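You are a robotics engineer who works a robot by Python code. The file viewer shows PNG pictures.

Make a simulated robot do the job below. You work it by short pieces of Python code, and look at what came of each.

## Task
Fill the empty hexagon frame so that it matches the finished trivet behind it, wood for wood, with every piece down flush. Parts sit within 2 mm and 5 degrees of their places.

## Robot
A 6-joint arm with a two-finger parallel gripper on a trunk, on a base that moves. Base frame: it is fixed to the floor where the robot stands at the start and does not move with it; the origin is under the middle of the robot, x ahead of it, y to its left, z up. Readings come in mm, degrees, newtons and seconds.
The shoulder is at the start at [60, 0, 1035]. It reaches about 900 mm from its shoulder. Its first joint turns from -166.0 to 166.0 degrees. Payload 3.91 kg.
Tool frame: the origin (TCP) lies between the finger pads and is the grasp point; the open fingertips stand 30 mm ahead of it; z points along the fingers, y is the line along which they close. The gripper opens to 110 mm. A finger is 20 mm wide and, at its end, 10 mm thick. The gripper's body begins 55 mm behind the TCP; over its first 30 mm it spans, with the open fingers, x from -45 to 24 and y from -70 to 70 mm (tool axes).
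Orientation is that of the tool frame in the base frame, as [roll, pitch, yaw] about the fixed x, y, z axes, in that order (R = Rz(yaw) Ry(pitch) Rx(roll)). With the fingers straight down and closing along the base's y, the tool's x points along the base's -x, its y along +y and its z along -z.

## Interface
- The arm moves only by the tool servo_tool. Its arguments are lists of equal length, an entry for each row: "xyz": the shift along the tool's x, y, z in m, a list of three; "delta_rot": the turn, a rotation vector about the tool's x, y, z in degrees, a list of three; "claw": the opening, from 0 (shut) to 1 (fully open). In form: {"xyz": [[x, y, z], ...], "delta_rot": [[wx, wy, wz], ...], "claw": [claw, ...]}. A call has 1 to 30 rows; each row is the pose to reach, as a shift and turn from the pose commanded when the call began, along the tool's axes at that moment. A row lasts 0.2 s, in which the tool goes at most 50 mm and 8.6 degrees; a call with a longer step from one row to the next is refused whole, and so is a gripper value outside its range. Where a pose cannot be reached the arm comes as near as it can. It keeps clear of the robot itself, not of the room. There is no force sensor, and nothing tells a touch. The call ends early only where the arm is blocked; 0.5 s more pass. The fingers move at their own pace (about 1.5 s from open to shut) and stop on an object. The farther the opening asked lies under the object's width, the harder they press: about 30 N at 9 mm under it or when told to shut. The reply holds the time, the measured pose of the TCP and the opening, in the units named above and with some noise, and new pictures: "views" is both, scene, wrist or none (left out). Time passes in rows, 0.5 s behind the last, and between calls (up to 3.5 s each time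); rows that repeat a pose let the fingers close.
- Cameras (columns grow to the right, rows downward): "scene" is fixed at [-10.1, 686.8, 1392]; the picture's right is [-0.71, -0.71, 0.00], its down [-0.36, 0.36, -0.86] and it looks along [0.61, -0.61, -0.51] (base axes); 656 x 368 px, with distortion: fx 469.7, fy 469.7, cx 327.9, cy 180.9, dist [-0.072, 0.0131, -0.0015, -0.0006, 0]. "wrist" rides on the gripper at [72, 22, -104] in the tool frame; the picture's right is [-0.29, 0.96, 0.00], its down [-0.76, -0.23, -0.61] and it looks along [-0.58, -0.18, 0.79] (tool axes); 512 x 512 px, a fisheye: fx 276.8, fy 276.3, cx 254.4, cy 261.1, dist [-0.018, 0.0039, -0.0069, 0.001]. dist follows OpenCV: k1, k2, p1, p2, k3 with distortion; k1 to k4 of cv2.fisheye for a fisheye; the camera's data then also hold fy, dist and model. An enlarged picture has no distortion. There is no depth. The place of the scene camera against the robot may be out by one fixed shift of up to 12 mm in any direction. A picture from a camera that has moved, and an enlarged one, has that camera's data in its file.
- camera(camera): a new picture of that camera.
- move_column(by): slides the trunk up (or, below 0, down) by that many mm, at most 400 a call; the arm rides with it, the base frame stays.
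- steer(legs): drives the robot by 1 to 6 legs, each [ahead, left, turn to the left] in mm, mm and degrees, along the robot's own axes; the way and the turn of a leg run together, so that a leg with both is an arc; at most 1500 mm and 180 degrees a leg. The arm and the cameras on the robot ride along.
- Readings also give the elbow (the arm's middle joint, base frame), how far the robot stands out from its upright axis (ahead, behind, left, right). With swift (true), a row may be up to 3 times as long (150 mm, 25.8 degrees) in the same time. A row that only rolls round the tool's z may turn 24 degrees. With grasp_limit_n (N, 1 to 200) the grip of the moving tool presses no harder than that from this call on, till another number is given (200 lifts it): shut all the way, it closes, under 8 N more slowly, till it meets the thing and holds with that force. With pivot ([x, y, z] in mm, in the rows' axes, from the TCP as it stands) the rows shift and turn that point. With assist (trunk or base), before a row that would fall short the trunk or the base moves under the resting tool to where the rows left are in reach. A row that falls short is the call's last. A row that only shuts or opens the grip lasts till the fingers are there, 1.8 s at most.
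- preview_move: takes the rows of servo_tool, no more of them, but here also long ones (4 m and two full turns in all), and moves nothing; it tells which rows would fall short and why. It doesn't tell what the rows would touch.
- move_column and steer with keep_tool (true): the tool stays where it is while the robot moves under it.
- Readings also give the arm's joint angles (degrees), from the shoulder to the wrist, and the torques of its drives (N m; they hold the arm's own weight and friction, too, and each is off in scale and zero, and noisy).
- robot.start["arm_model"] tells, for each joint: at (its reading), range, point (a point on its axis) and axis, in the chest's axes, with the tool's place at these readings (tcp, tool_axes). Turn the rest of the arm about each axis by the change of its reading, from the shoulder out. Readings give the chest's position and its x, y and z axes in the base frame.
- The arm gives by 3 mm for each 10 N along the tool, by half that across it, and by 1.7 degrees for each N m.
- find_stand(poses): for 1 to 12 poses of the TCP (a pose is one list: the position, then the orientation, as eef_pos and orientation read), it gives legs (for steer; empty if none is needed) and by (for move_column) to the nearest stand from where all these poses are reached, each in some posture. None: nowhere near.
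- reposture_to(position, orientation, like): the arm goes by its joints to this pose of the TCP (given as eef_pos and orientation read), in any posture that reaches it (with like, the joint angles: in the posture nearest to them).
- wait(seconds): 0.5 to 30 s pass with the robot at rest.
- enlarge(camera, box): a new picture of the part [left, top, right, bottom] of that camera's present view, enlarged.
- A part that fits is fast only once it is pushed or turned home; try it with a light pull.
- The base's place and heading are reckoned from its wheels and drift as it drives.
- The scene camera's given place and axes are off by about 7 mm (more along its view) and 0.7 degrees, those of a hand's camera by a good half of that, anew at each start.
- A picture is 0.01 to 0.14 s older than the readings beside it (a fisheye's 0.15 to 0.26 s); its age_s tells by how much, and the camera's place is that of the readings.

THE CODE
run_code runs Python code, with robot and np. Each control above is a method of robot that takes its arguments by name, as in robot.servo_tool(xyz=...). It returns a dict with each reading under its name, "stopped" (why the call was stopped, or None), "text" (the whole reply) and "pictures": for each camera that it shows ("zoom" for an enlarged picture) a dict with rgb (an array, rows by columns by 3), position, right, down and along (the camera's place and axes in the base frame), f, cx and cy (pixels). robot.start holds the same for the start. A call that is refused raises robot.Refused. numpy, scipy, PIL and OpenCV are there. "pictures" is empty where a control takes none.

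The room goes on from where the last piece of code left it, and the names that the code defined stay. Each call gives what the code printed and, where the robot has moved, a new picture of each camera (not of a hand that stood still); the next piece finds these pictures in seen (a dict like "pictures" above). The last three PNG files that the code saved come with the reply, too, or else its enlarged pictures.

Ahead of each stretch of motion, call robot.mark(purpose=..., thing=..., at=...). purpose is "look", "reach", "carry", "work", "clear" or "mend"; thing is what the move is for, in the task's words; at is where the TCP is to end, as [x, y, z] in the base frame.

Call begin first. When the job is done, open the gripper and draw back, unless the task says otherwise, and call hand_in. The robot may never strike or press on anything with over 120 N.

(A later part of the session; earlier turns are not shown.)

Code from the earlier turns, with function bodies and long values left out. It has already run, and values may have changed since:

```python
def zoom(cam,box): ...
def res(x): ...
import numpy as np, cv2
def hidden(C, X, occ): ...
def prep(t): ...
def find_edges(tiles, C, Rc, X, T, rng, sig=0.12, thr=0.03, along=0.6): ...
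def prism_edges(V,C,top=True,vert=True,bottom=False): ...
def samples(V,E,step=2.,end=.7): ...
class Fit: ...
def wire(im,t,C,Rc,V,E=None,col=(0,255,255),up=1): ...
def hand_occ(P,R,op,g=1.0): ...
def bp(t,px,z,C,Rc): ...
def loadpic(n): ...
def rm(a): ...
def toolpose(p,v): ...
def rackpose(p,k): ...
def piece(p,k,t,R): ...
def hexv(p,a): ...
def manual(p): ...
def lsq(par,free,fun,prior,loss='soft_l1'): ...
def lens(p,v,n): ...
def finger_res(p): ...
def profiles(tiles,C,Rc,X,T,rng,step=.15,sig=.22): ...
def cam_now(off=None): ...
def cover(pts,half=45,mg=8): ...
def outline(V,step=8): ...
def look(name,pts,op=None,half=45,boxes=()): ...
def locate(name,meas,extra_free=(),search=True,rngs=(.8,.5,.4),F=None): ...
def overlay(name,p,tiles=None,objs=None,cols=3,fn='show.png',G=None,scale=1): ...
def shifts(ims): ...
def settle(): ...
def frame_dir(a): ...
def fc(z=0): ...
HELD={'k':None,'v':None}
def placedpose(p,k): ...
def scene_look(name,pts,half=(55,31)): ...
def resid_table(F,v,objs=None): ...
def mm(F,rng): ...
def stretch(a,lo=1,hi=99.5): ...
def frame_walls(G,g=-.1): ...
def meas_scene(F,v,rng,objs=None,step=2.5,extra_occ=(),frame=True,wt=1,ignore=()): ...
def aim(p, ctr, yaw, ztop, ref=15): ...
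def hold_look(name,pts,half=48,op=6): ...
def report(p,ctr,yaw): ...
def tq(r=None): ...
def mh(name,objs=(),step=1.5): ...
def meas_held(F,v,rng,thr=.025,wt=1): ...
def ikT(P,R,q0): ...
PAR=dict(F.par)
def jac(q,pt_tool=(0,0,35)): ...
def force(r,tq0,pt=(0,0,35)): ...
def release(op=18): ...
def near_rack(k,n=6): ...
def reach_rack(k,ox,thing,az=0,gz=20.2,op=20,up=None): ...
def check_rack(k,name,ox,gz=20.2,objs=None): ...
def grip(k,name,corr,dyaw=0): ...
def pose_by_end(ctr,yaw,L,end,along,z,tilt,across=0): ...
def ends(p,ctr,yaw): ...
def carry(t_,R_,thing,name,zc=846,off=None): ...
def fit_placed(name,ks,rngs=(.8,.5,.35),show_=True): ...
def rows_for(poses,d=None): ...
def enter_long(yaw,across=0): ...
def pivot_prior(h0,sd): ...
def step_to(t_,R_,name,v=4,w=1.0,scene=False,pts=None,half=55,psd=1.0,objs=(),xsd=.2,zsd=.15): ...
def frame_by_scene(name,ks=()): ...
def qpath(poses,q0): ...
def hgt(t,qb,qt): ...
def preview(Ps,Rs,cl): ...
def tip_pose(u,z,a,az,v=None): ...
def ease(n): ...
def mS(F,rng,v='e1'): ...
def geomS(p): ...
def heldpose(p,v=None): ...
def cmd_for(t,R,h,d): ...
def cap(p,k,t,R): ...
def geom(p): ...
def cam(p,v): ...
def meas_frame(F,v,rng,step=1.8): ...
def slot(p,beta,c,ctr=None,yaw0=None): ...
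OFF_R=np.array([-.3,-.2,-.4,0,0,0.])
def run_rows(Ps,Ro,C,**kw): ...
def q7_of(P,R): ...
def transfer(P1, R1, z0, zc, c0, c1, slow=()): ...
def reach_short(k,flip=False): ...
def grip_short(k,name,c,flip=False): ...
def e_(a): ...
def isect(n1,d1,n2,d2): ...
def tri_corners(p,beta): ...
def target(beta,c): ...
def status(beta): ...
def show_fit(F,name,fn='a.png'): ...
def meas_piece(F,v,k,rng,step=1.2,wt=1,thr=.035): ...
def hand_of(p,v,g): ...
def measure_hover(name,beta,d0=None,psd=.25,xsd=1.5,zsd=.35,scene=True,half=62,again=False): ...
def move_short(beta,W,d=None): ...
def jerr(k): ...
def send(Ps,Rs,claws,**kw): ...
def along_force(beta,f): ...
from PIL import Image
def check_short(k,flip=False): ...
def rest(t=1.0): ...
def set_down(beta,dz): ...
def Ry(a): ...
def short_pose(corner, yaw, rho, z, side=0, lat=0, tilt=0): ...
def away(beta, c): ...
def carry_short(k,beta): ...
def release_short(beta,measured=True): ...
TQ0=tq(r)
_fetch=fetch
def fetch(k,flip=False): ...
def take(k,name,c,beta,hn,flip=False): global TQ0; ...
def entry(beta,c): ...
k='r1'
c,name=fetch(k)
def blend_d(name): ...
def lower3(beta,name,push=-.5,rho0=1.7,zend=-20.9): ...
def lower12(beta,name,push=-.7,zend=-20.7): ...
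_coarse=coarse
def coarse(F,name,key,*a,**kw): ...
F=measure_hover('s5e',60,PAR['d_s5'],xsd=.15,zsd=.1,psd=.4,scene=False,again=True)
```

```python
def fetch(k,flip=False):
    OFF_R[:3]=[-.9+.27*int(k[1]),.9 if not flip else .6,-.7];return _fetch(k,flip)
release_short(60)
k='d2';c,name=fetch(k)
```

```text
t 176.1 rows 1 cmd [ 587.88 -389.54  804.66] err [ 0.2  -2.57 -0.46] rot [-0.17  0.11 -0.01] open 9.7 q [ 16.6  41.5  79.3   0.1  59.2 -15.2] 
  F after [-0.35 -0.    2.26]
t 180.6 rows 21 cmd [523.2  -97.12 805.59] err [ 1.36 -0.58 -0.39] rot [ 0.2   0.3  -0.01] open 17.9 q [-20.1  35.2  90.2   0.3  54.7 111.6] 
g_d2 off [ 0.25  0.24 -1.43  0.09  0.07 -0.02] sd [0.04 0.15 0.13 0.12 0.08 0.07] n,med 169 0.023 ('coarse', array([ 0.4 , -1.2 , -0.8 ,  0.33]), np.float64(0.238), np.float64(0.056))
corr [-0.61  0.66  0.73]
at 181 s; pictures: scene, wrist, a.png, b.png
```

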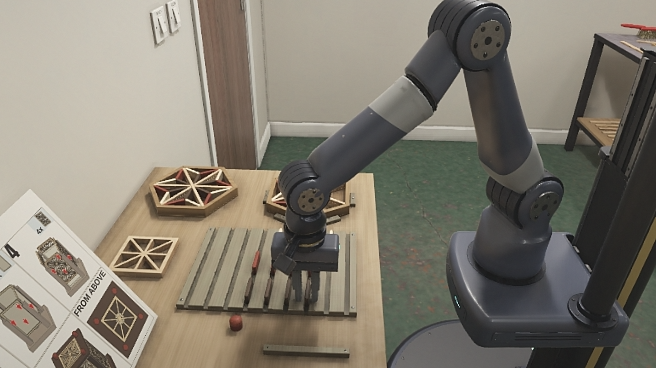

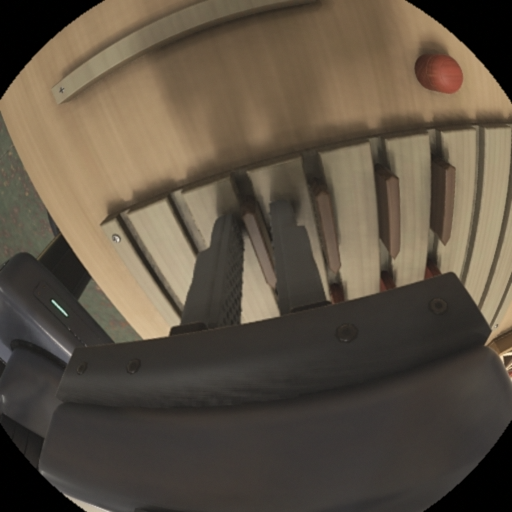

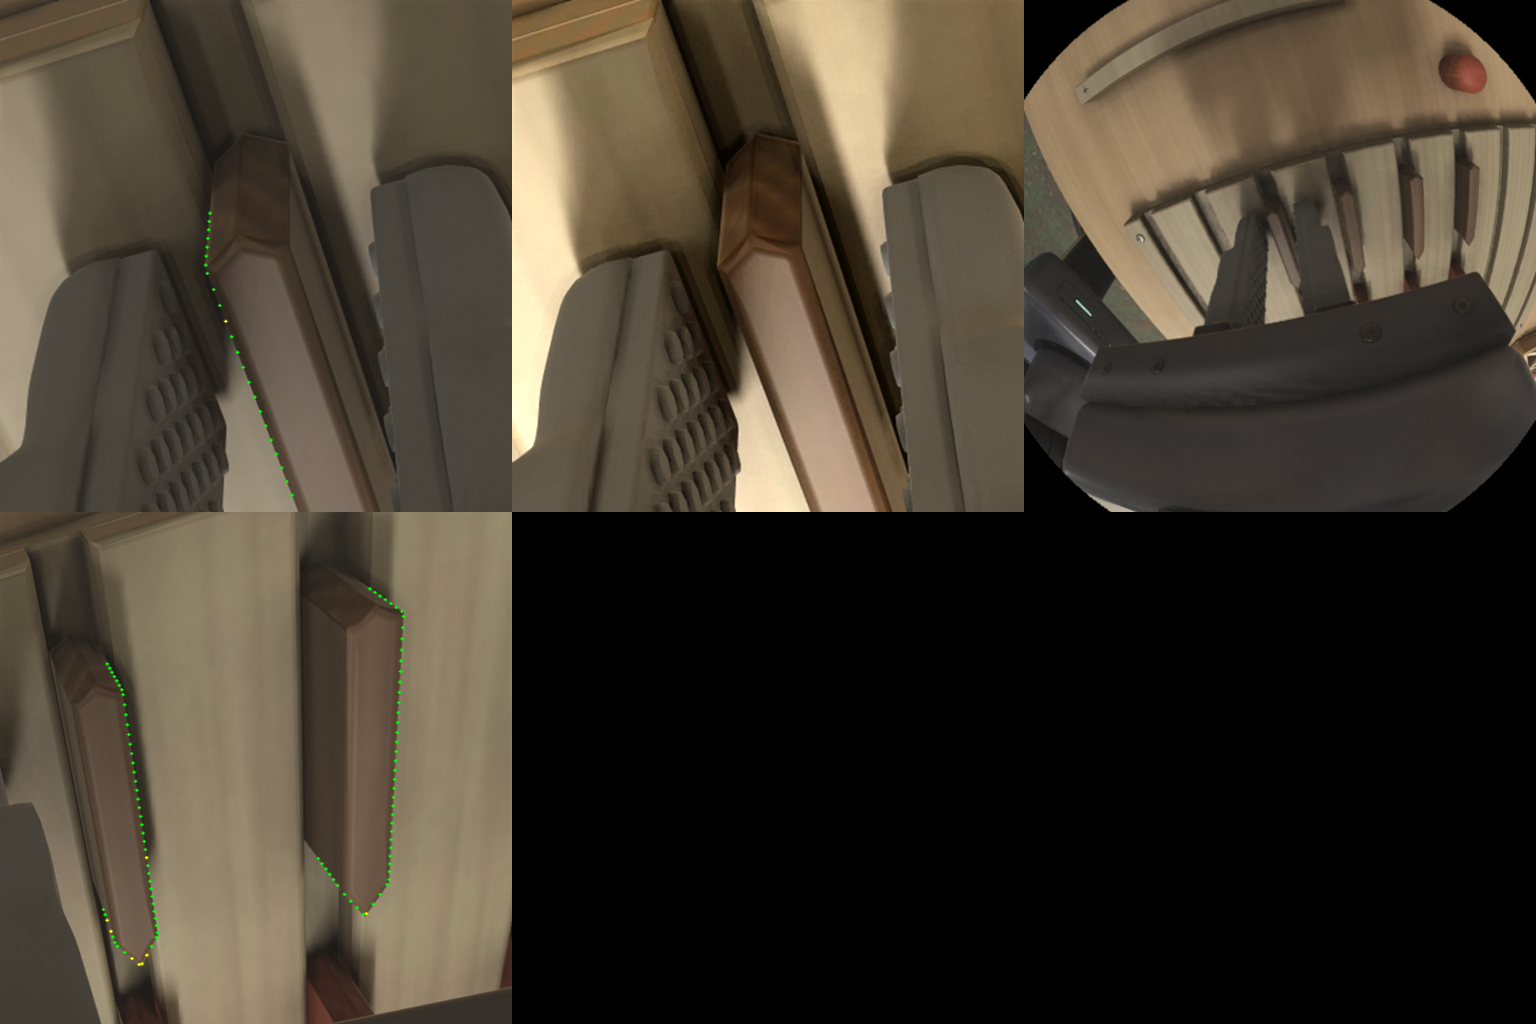

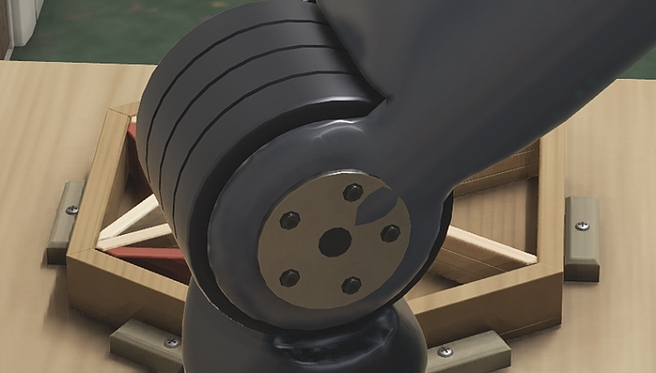

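```python
def take(k,name,c,beta,hn,flip=False):
    c=c.copy()
    if abs(c[0])<.8 and -.5<c[1]<.9: c[:2]=0
    if abs(c[2])<1.: c[2]=0
    r=grip_short(k,name,c,flip);r=carry_short(k,beta);r=settle()
    global TQ0;TQ0=tq(r)
    F=measure_hover(hn,beta);status(beta);show_fit(F,hn);return F
F=take(k,name,c,120,'s6')
```

```text
t 181.7 rows 1 cmd [523.2  -97.12 805.59] err [ 1.03 -0.95  0.11] rot [ 0.1   0.3  -0.02] open 6.1 q [-20.1  35.1  90.2   0.3  54.8 111.6] 
t 185.1 rows 15 cmd [ 520.09 -400.77  827.82] err [ 0.2  -1.9  -0.22] rot [ 0.13  0.08 -0.01] open 6.1 q [20.5 31.5 91.4  0.3 57.  41.3] 
s6 d [-0.31 -0.24 -1.13  0.19  0.17 -0.32] h [-11.92   0.22  19.68   0.16   0.06  -0.19] dh [0.25 0.04 0.23 0.04 0.06 0.03] sd [0.14 0.29 0.24] 727 0.035 tiles 8 coarse 0.178 0.054
  sharp [2.62 0.67 2.48] blunt [1.62 0.32 2.72] Rr 53.41 roll,pitch [ 0.01 -0.26]
at 186 s; pictures: scene, wrist, a.png
```

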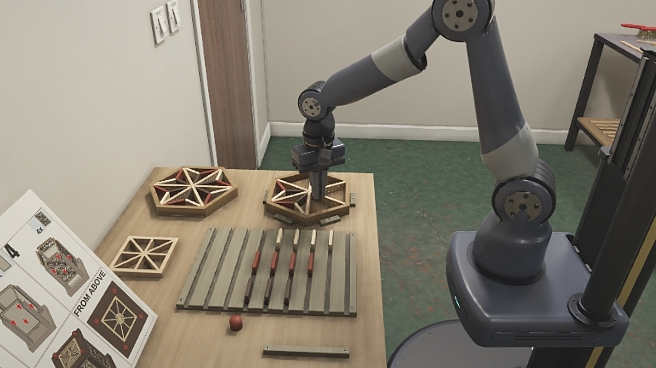

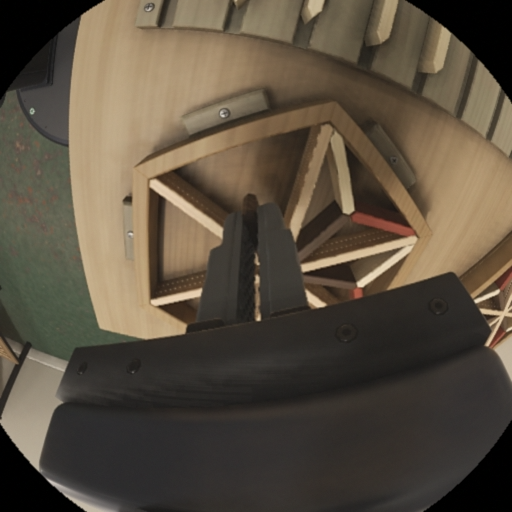

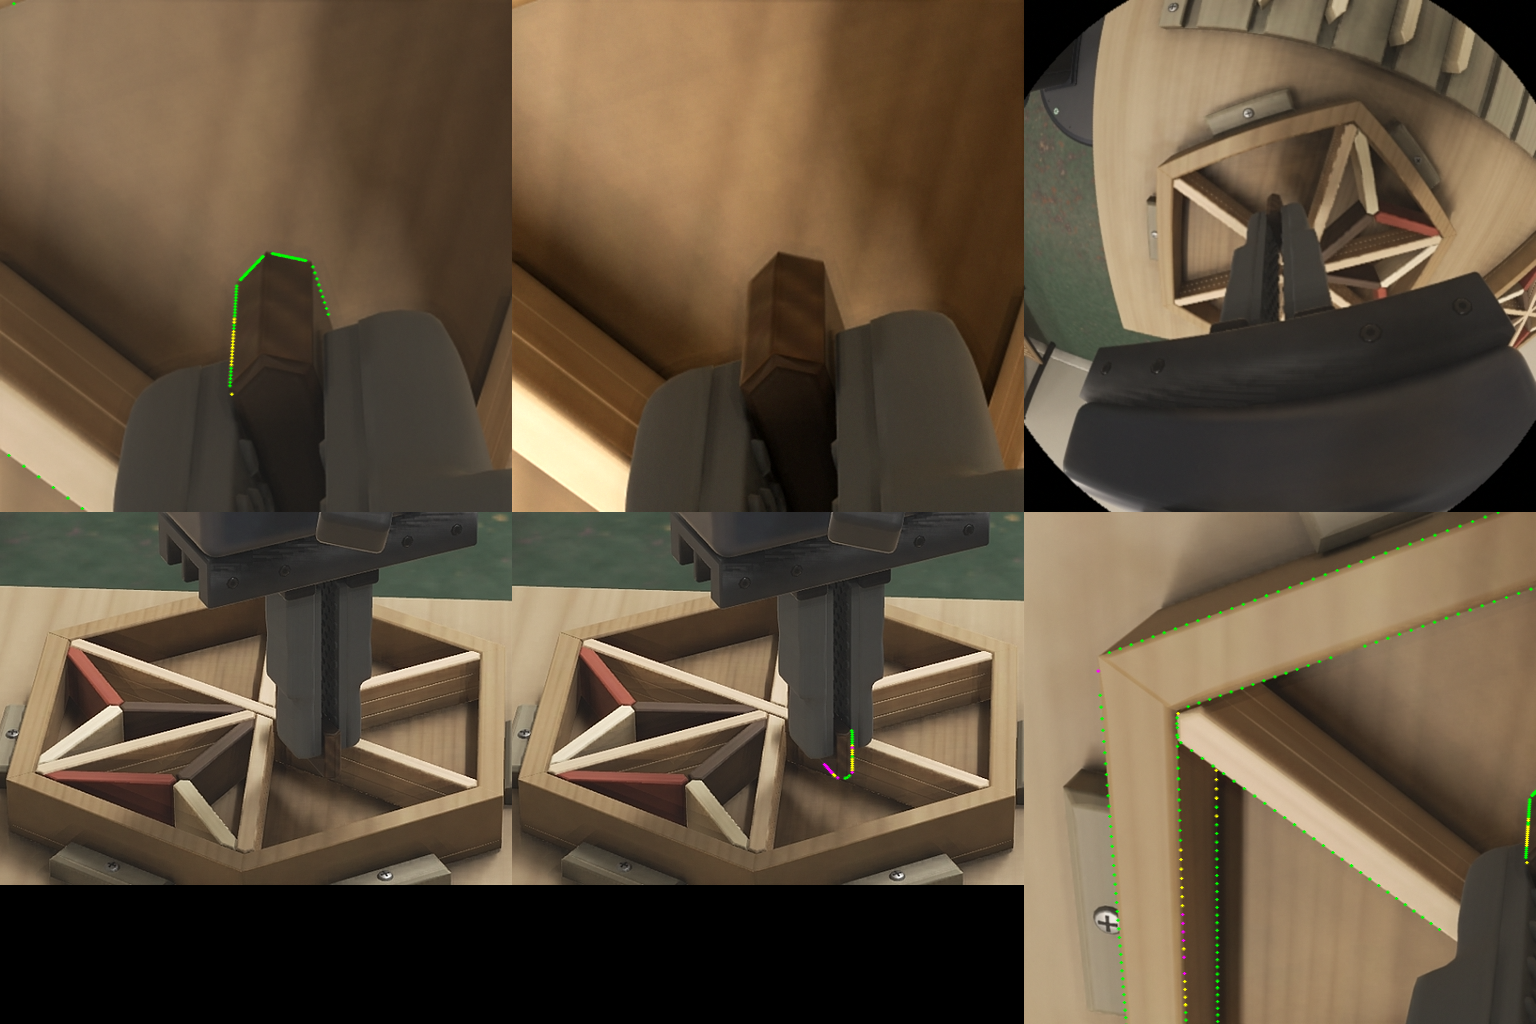

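```python
F=lower12(120,'s6')
z=zoom('scene',[262,180,322,214]);Image.fromarray(z['rgb']).save('b.png')
```

```text
t 187.7 rows 10 cmd [ 522.01 -403.3   804.5 ] err [ 0.17 -1.48  0.2 ] rot [ 0.    0.02 -0.  ] open 6.1 q [20.7 34.  92.3  0.  53.3 40.8] 
  F [-0.    0.34 -0.17]
along,lat,z force [0.31 0.26 0.89]
s6e d [-0.36  0.73 -0.88  0.16  0.31 -0.24] h [-11.77   0.17  19.72   0.13   0.15  -0.23] dh [ 0.15 -0.04  0.04 -0.03  0.09 -0.04] sd [0.1  0.12 0.36] 573 0.038 tiles 8 coarse 0.155 0.05
  sharp [  0.68  -0.25 -20.52] blunt [ -0.52  -0.13 -20.41] Rr 53.61 roll,pitch [ 0.11 -0.13]
at 188 s; pictures: scene, wrist, a.png, b.png
```

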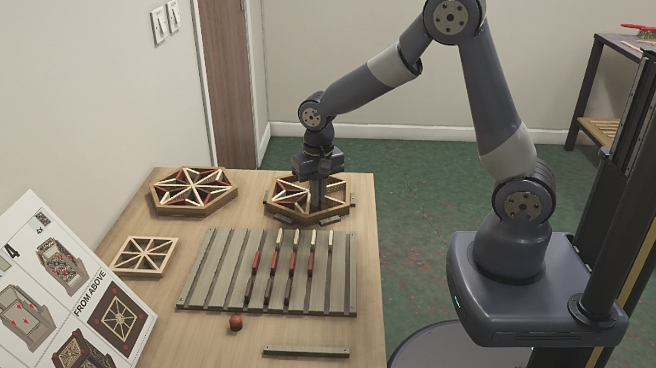

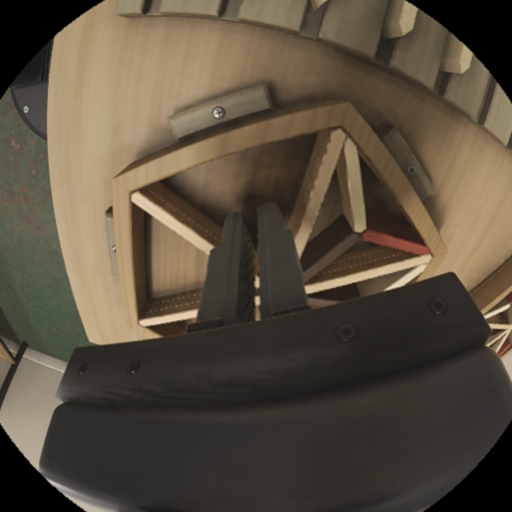

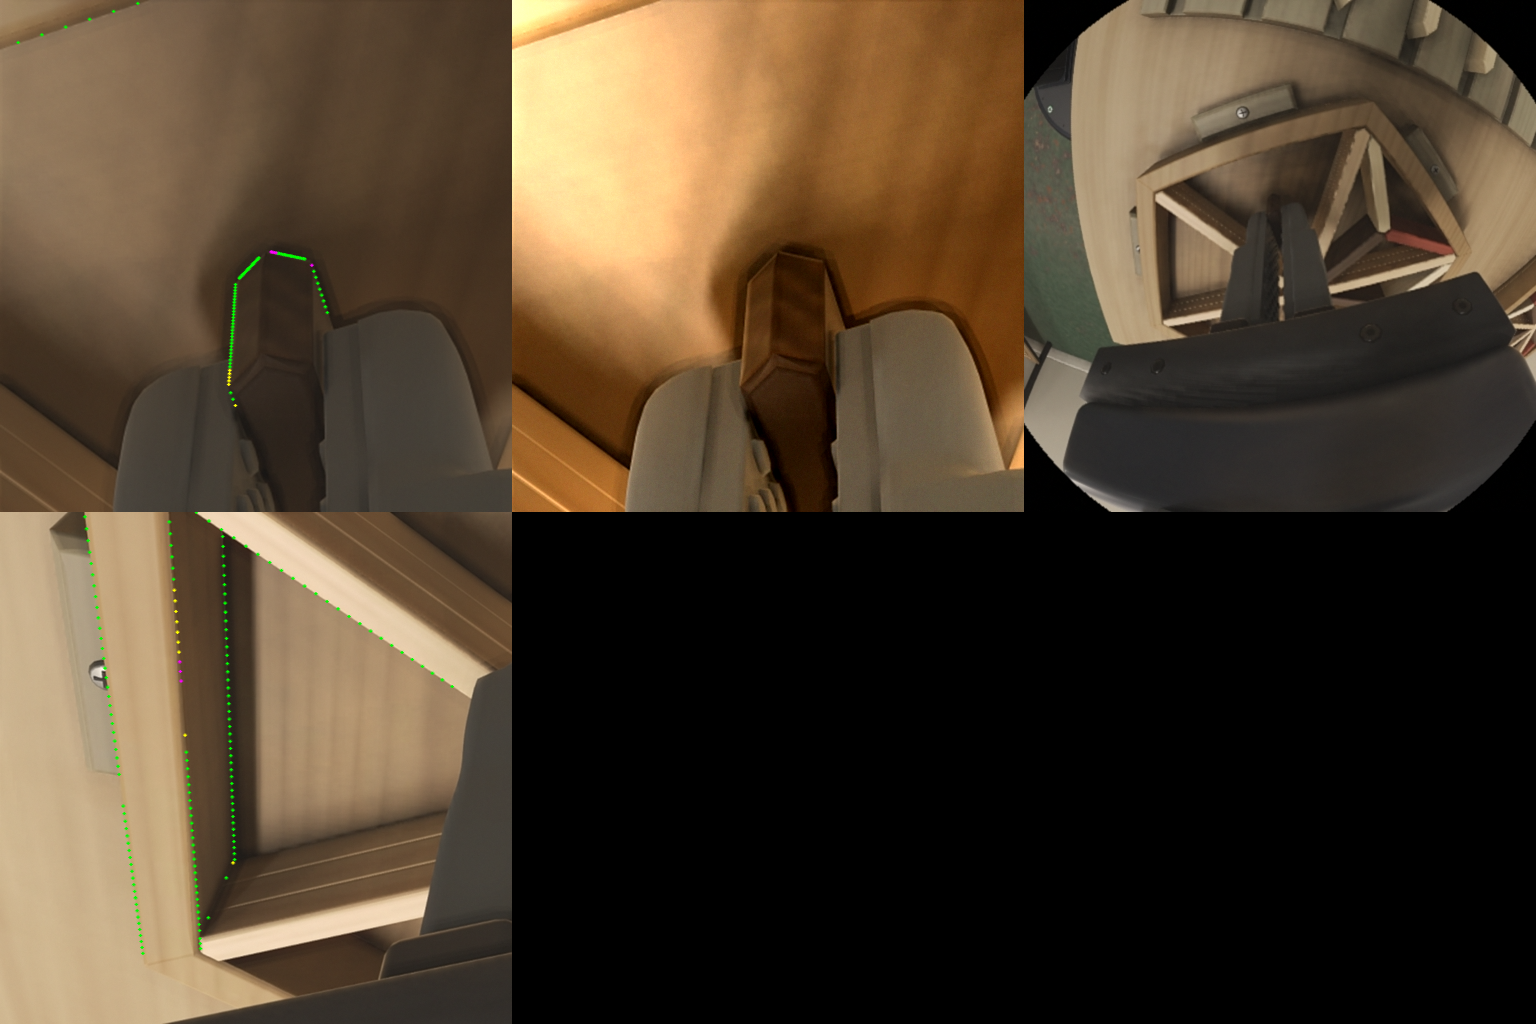

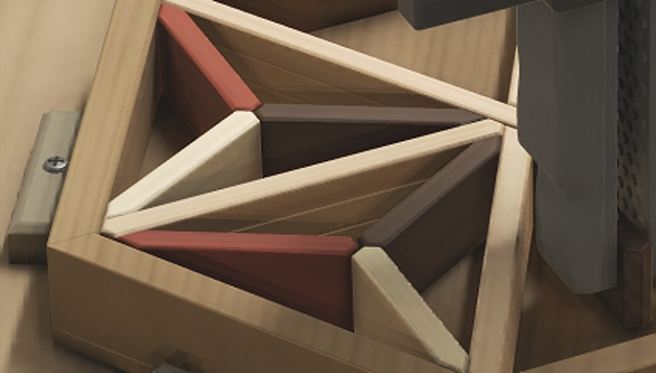

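```python
release_short(120)
k='w1';c,name=fetch(k)
```

```text
t 188.9 rows 1 cmd [ 522.01 -403.3   804.5 ] err [-0.19 -1.43 -0.3 ] rot [ 0.    0.02 -0.  ] open 9.9 q [20.7 34.  92.4  0.1 53.2 40.8] 
  F after [0.21 0.27 1.46]
t 192.1 rows 14 cmd [ 487.02 -251.09  805.59] err [-1.05 -0.51  0.71] rot [-0.1  -0.2  -0.12] open 17.9 q [ -0.1  26.7 104.1  -0.3  49.   92.1] 
g_w1 off [-2.29 -0.2  -0.6   0.08 -0.19 -0.17] sd [0.05 0.1  0.14 0.11 0.09 0.04] n,med 224 0.049 ('coarse', array([-1.6 , -0.8 ,  0.  , -0.33]), np.float64(0.197), np.float64(0.046))
corr [ 1.66  1.1  -0.1 ]
at 193 s; pictures: scene, wrist, a.png, b.png
```

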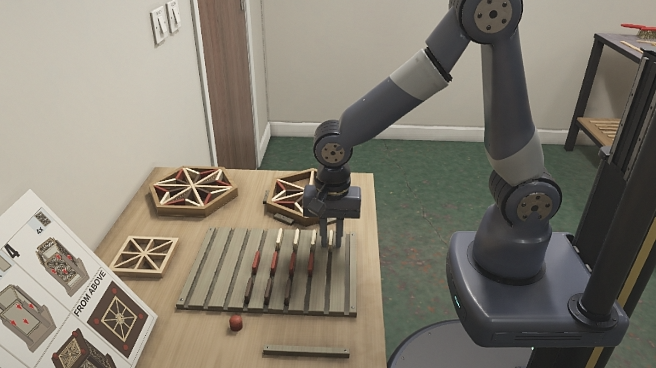

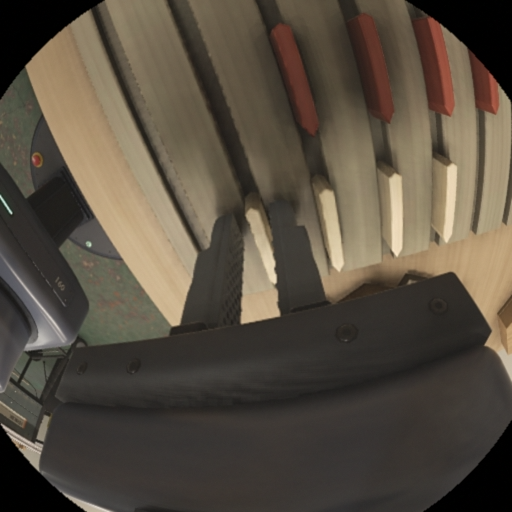

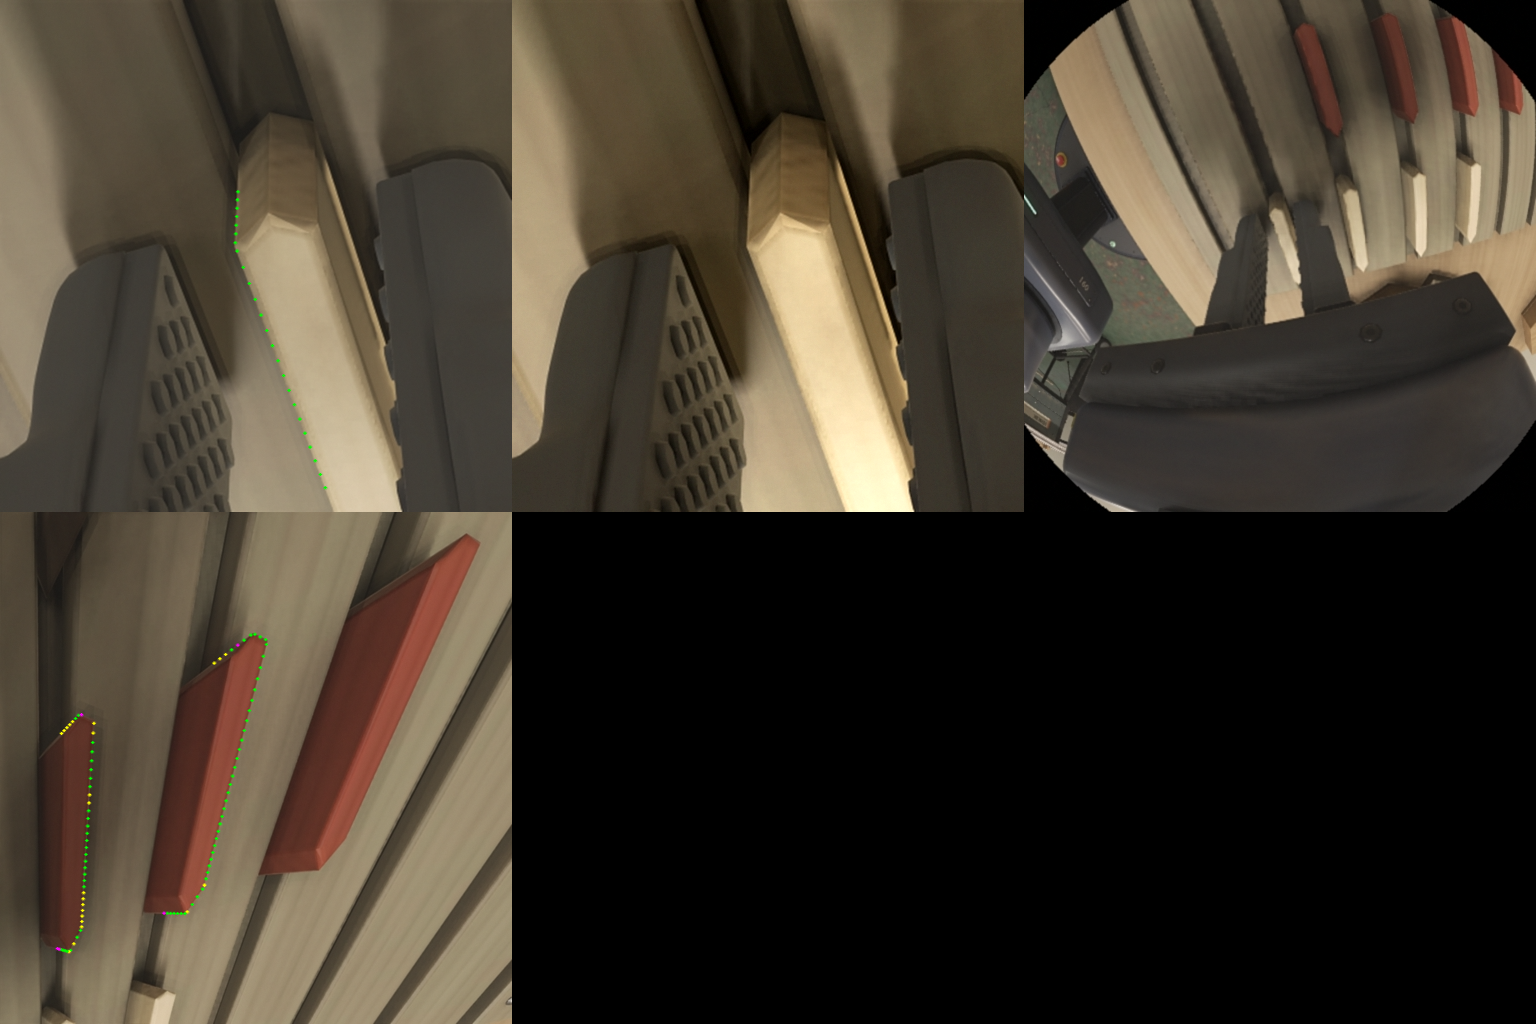

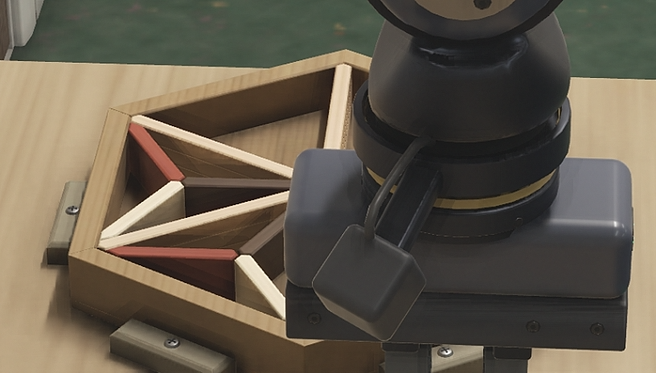

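```python
F=take(k,name,c,120,'s7')
```

```text
t 193.3 rows 2 cmd [ 488.68 -249.99  805.59] err [-1.41 -0.77 -0.29] rot [-0.   -0.1  -0.22] open 5.9 q [ -0.2  27.1 103.5   0.1  49.3  91.9] 
t 197.0 rows 18 cmd [ 500.86 -387.59  828.65] err [ 0.05 -1.8   2.25] rot [0.12 0.2  0.08] open 5.9 q [ 19.5  28.6  95.7   0.   55.8 160. ] 
s7 d [-0.04  0.53 -0.49  0.06  0.11 -0.16] h [-13.45   0.05  20.36   0.19   0.08  -0.29] dh [-0.62 -0.13  0.07  0.07  0.08 -0.07] sd [0.08 0.16 0.23] 1106 0.043 tiles 14 coarse 0.153 0.045
  sharp [0.87 1.22 3.41] blunt [-0.5   2.96  3.47] Rr 53.75 roll,pitch [ 0.13 -0.07]
  nb d2 sharp [0.47 0.14] blunt [-0.63  0.03]
at 198 s; pictures: scene, wrist, a.png
```

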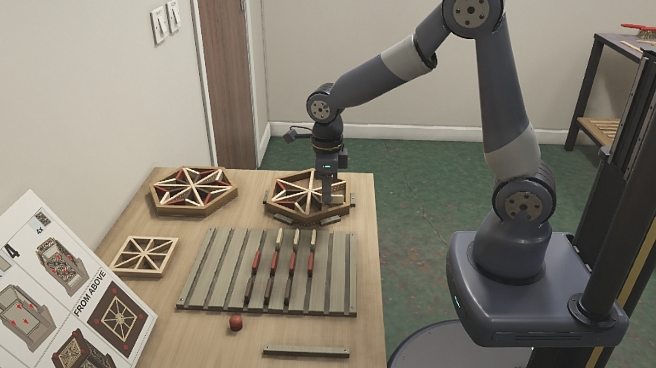

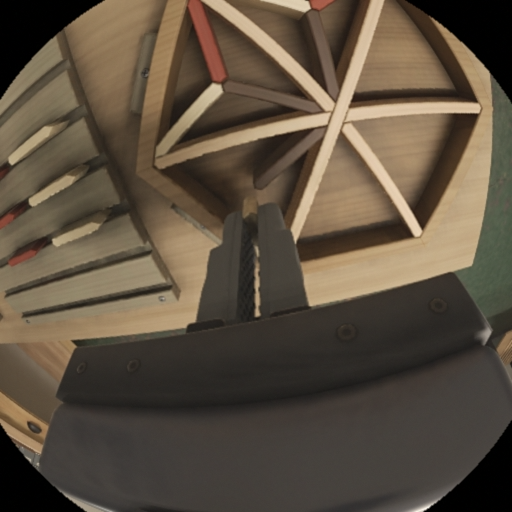

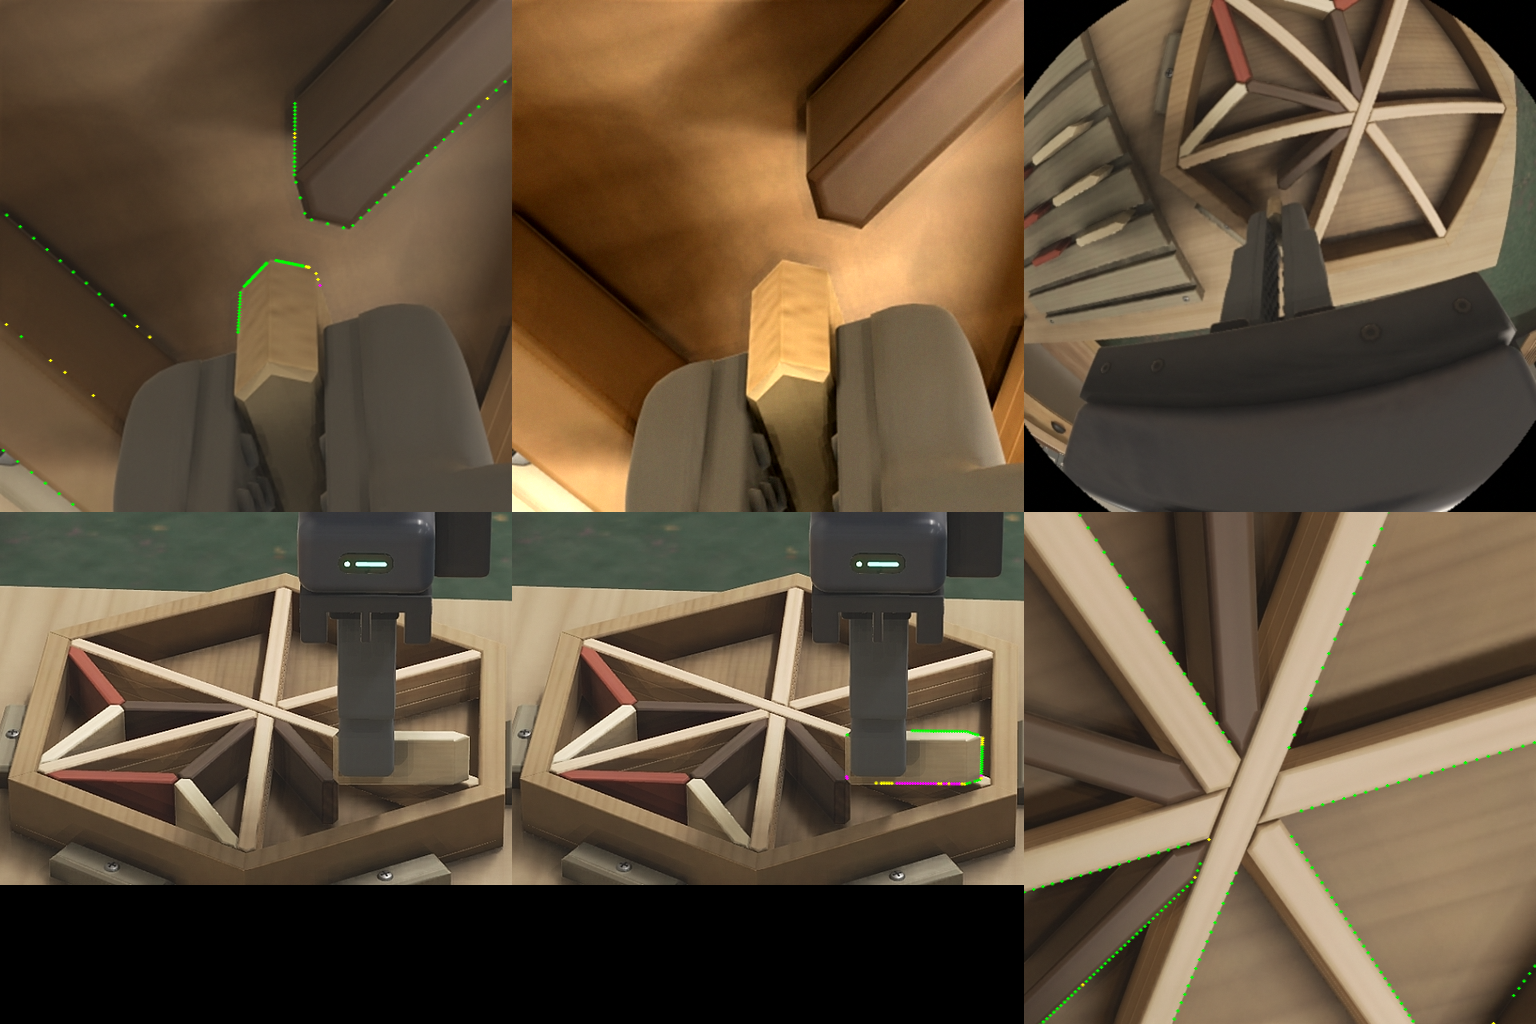

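```python
def lower12(beta,name,push=-.8,zend=-20.7,rho=None,s=None):
    r0,s0,_=entry(beta,HELD['k'][0]);rho=r0 if rho is None else rho;s=s0 if s is None else s*np.sign(s0)
    W=[(rho,1.3,s),(rho,-.7,s),(rho,-4,s),(rho,-9,s),(rho-.1,-14,s),(rho-.5,-17.6,s*.9),(.4,-19.0,s*.55),(-.4,-19.4,s*.15),(push,-19.8,0),(push,zend+.1,0),(push,zend,0)]
    f=move_short(beta,W,blend_d(name))
    r=rest(.6);print('along,lat,z force',along_force(beta,force(r,TQ0)))
    F=measure_hover(name+'e',beta,PAR['d_'+name],xsd=.15,zsd=.1,psd=.4,scene=False);status(beta);show_fit(F,name+'e');return F
F=lower12(120,'s7',rho=2.1,s=2.2)
```

```text
t 200.0 rows 11 cmd [ 499.25 -390.03  804.85] err [ 0.84 -1.46 -0.05] rot [-0.05 -0.06  0.17] open 5.9 q [ 19.8  31.1  97.3  -0.3  51.4 161.7] 
  F [ 2.26 -0.25  1.73]
along,lat,z force [ 2.4  -0.18  1.4 ]
s7e d [ 0.73  0.28 -1.15 -0.06 -0.15 -0.26] h [-13.47   0.05  20.34   0.19   0.03  -0.29] dh [-0.02 -0.   -0.02 -0.   -0.05 -0.  ] sd [0.13 0.13 0.37] 859 0.027 tiles 13 coarse 0.158 0.048
  sharp [  0.42  -0.09 -21.15] blunt [ -0.98  -0.21 -20.95] Rr 53.81 roll,pitch [-0.12 -0.22]
  nb d2 sharp [0.56 0.06] blunt [-0.54 -0.3 ]
at 201 s; pictures: scene, wrist, a.png
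```

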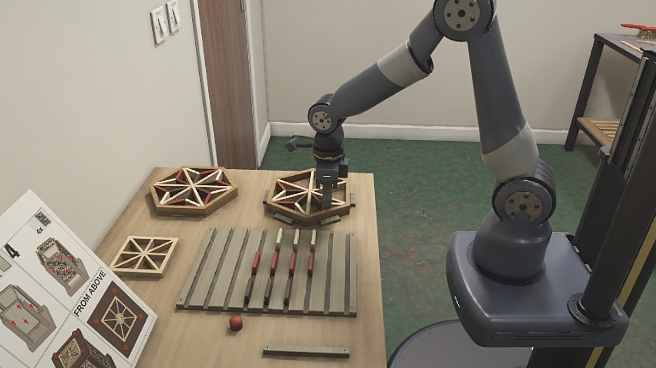

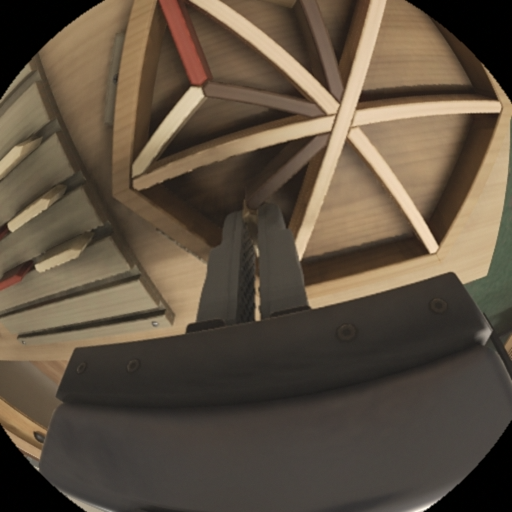

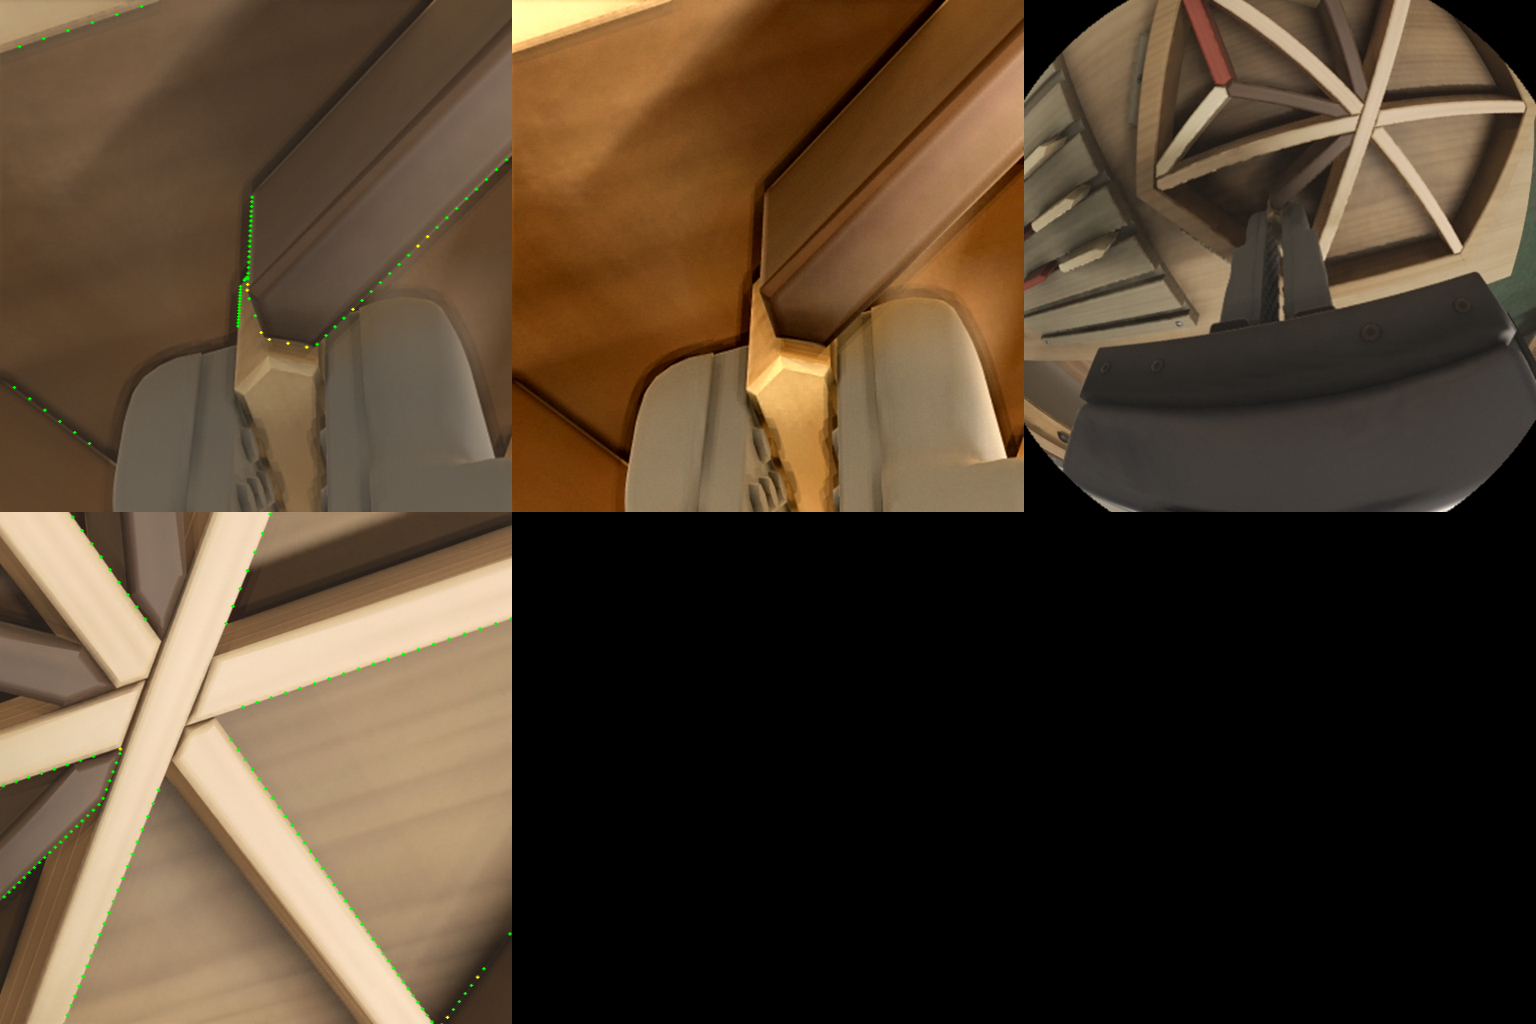

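```python
def fetch(k,flip=False):
    base={'d':-.7,'r':-.6,'w':-2.1}[k[0]]
    OFF_R[:3]=[.4,.6,-.8] if flip else [base+.25*int(k[1]),{'d':.7,'r':1.,'w':.3}[k[0]],-.8];return _fetch(k,flip)
release_short(120)
k='r2';c,name=fetch(k)
```

```text
t 201.2 rows 1 cmd [ 499.25 -390.03  804.85] err [ 0.48 -1.26 -0.95] rot [-0.05 -0.06  0.27] open 9.7 q [ 19.8  31.1  97.4  -0.3  51.3 161.7] 
  F after [ 0.37 -0.07 -0.39]
t 205.8 rows 21 cmd [ 522.72 -174.26  805.69] err [ 1.28 -1.92  0.51] rot [-0.1   0.2  -0.02] open 17.6 q [-10.5  32.4  94.8   0.   52.9 102.2] 
g_r2 off [-0.23  0.5  -1.15  0.03 -0.08 -0.07] sd [0.04 0.1  0.13 0.11 0.09 0.03] n,med 225 0.031 ('coarse', array([ 0. , -0.4,  0. ,  0. ]), np.float64(0.204), np.float64(0.055))
corr [0.13 0.5  0.35]
at 206 s; pictures: scene, wrist, a.png, b.png
```

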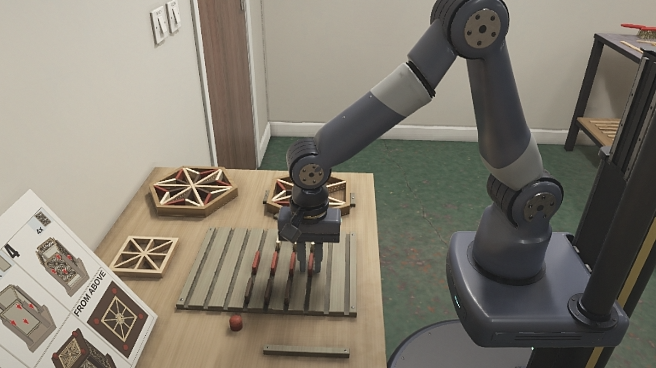

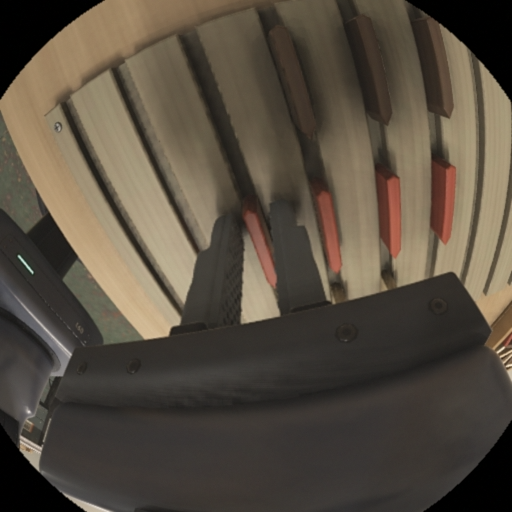

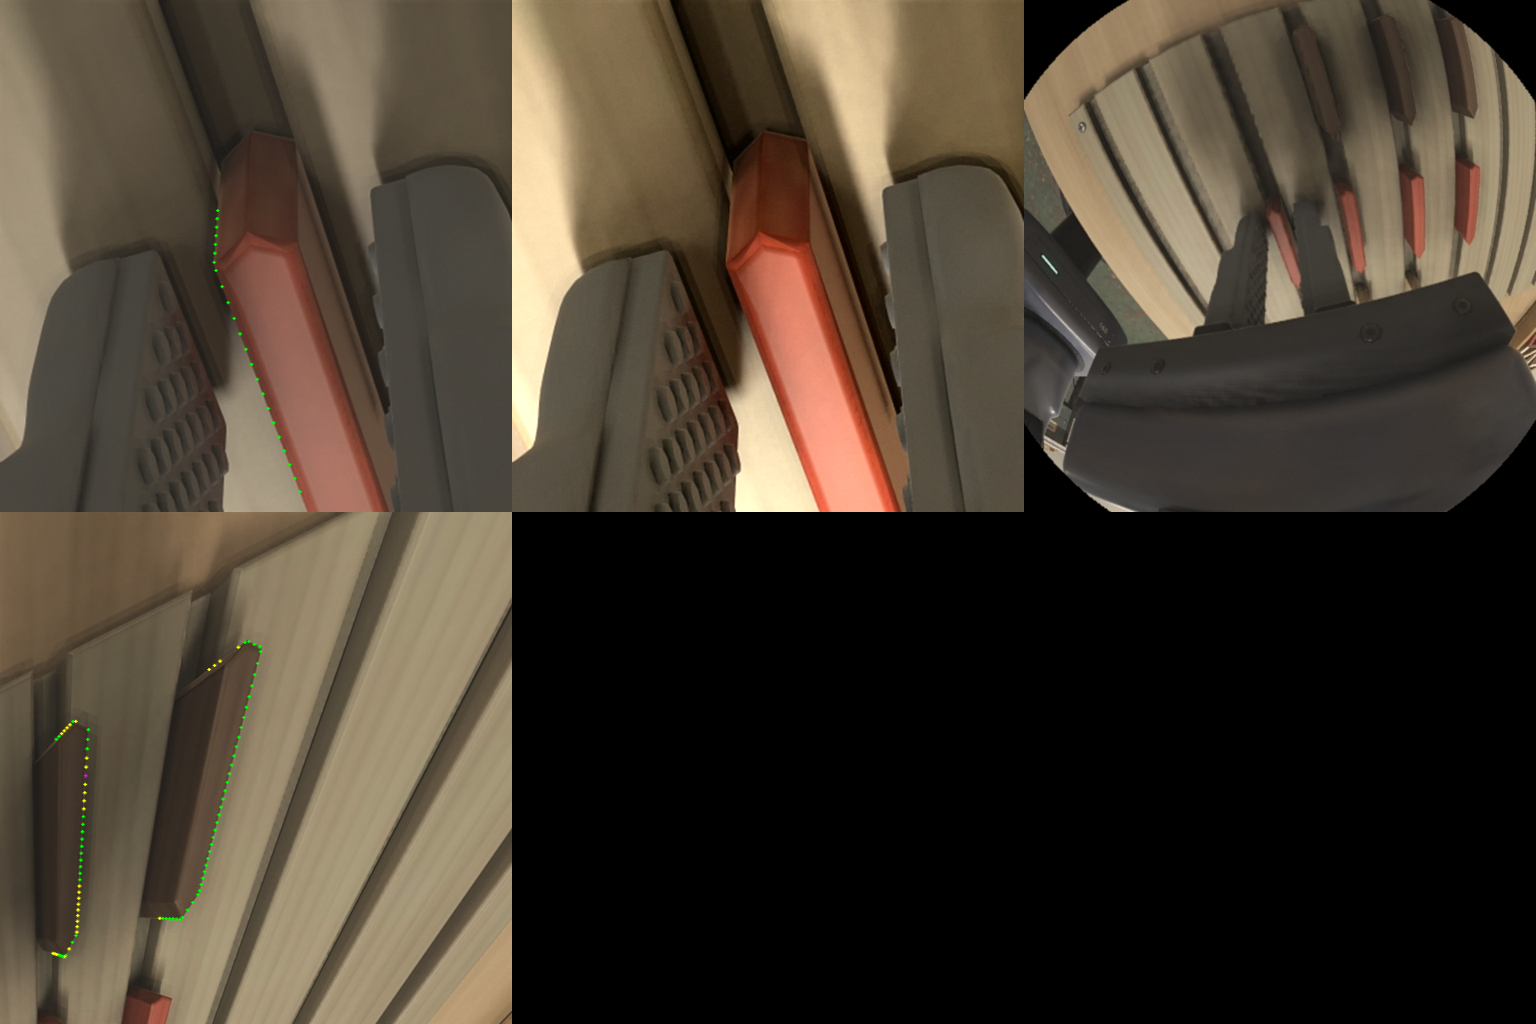

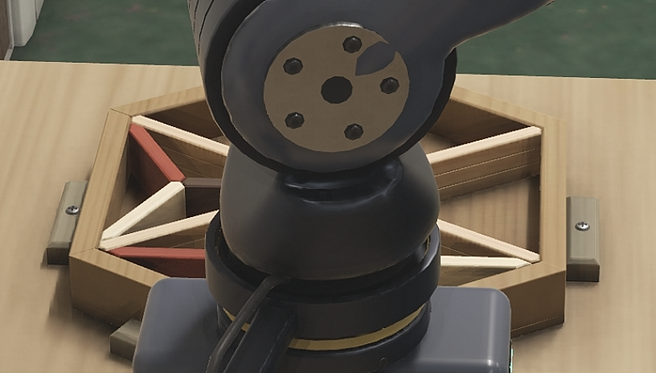

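```python
F=take(k,name,c,120,'s8')
```

```text
t 207.1 rows 1 cmd [ 522.72 -174.26  805.69] err [ 1.34 -1.71  1.01] rot [-0.1   0.2  -0.02] open 5.7 q [-10.5  32.4  94.7   0.   53.  102.2] 
t 212.2 rows 25 cmd [ 522.35 -375.01  831.42] err [ 0.27 -1.77 -0.12] rot [-0.1  -0.07  0.12] open 5.7 q [ 14.7  31.1  91.5  -5.7  59.  -69.9] 
s8 d [ 0.13  0.76 -1.29 -0.25  0.18 -0.26] h [-12.77   0.15  20.38   0.12   0.09  -0.22] dh [-0.46 -0.03  0.54  0.    0.09 -0.  ] sd [0.09 0.2  0.23] 1327 0.038 tiles 12 coarse 0.161 0.05
  sharp [ 0.82 -0.18  1.94] blunt [-0.51 -0.53  6.82] Rr 53.51 roll,pitch [ 0.06 -5.35]
  nb d2 sharp [ 0.41 -0.2 ] blunt [-0.6  -0.44]
  nb w1 sharp [0.34 0.02] blunt [-0.86 -0.2 ]
at 213 s; pictures: scene, wrist, a.png
```

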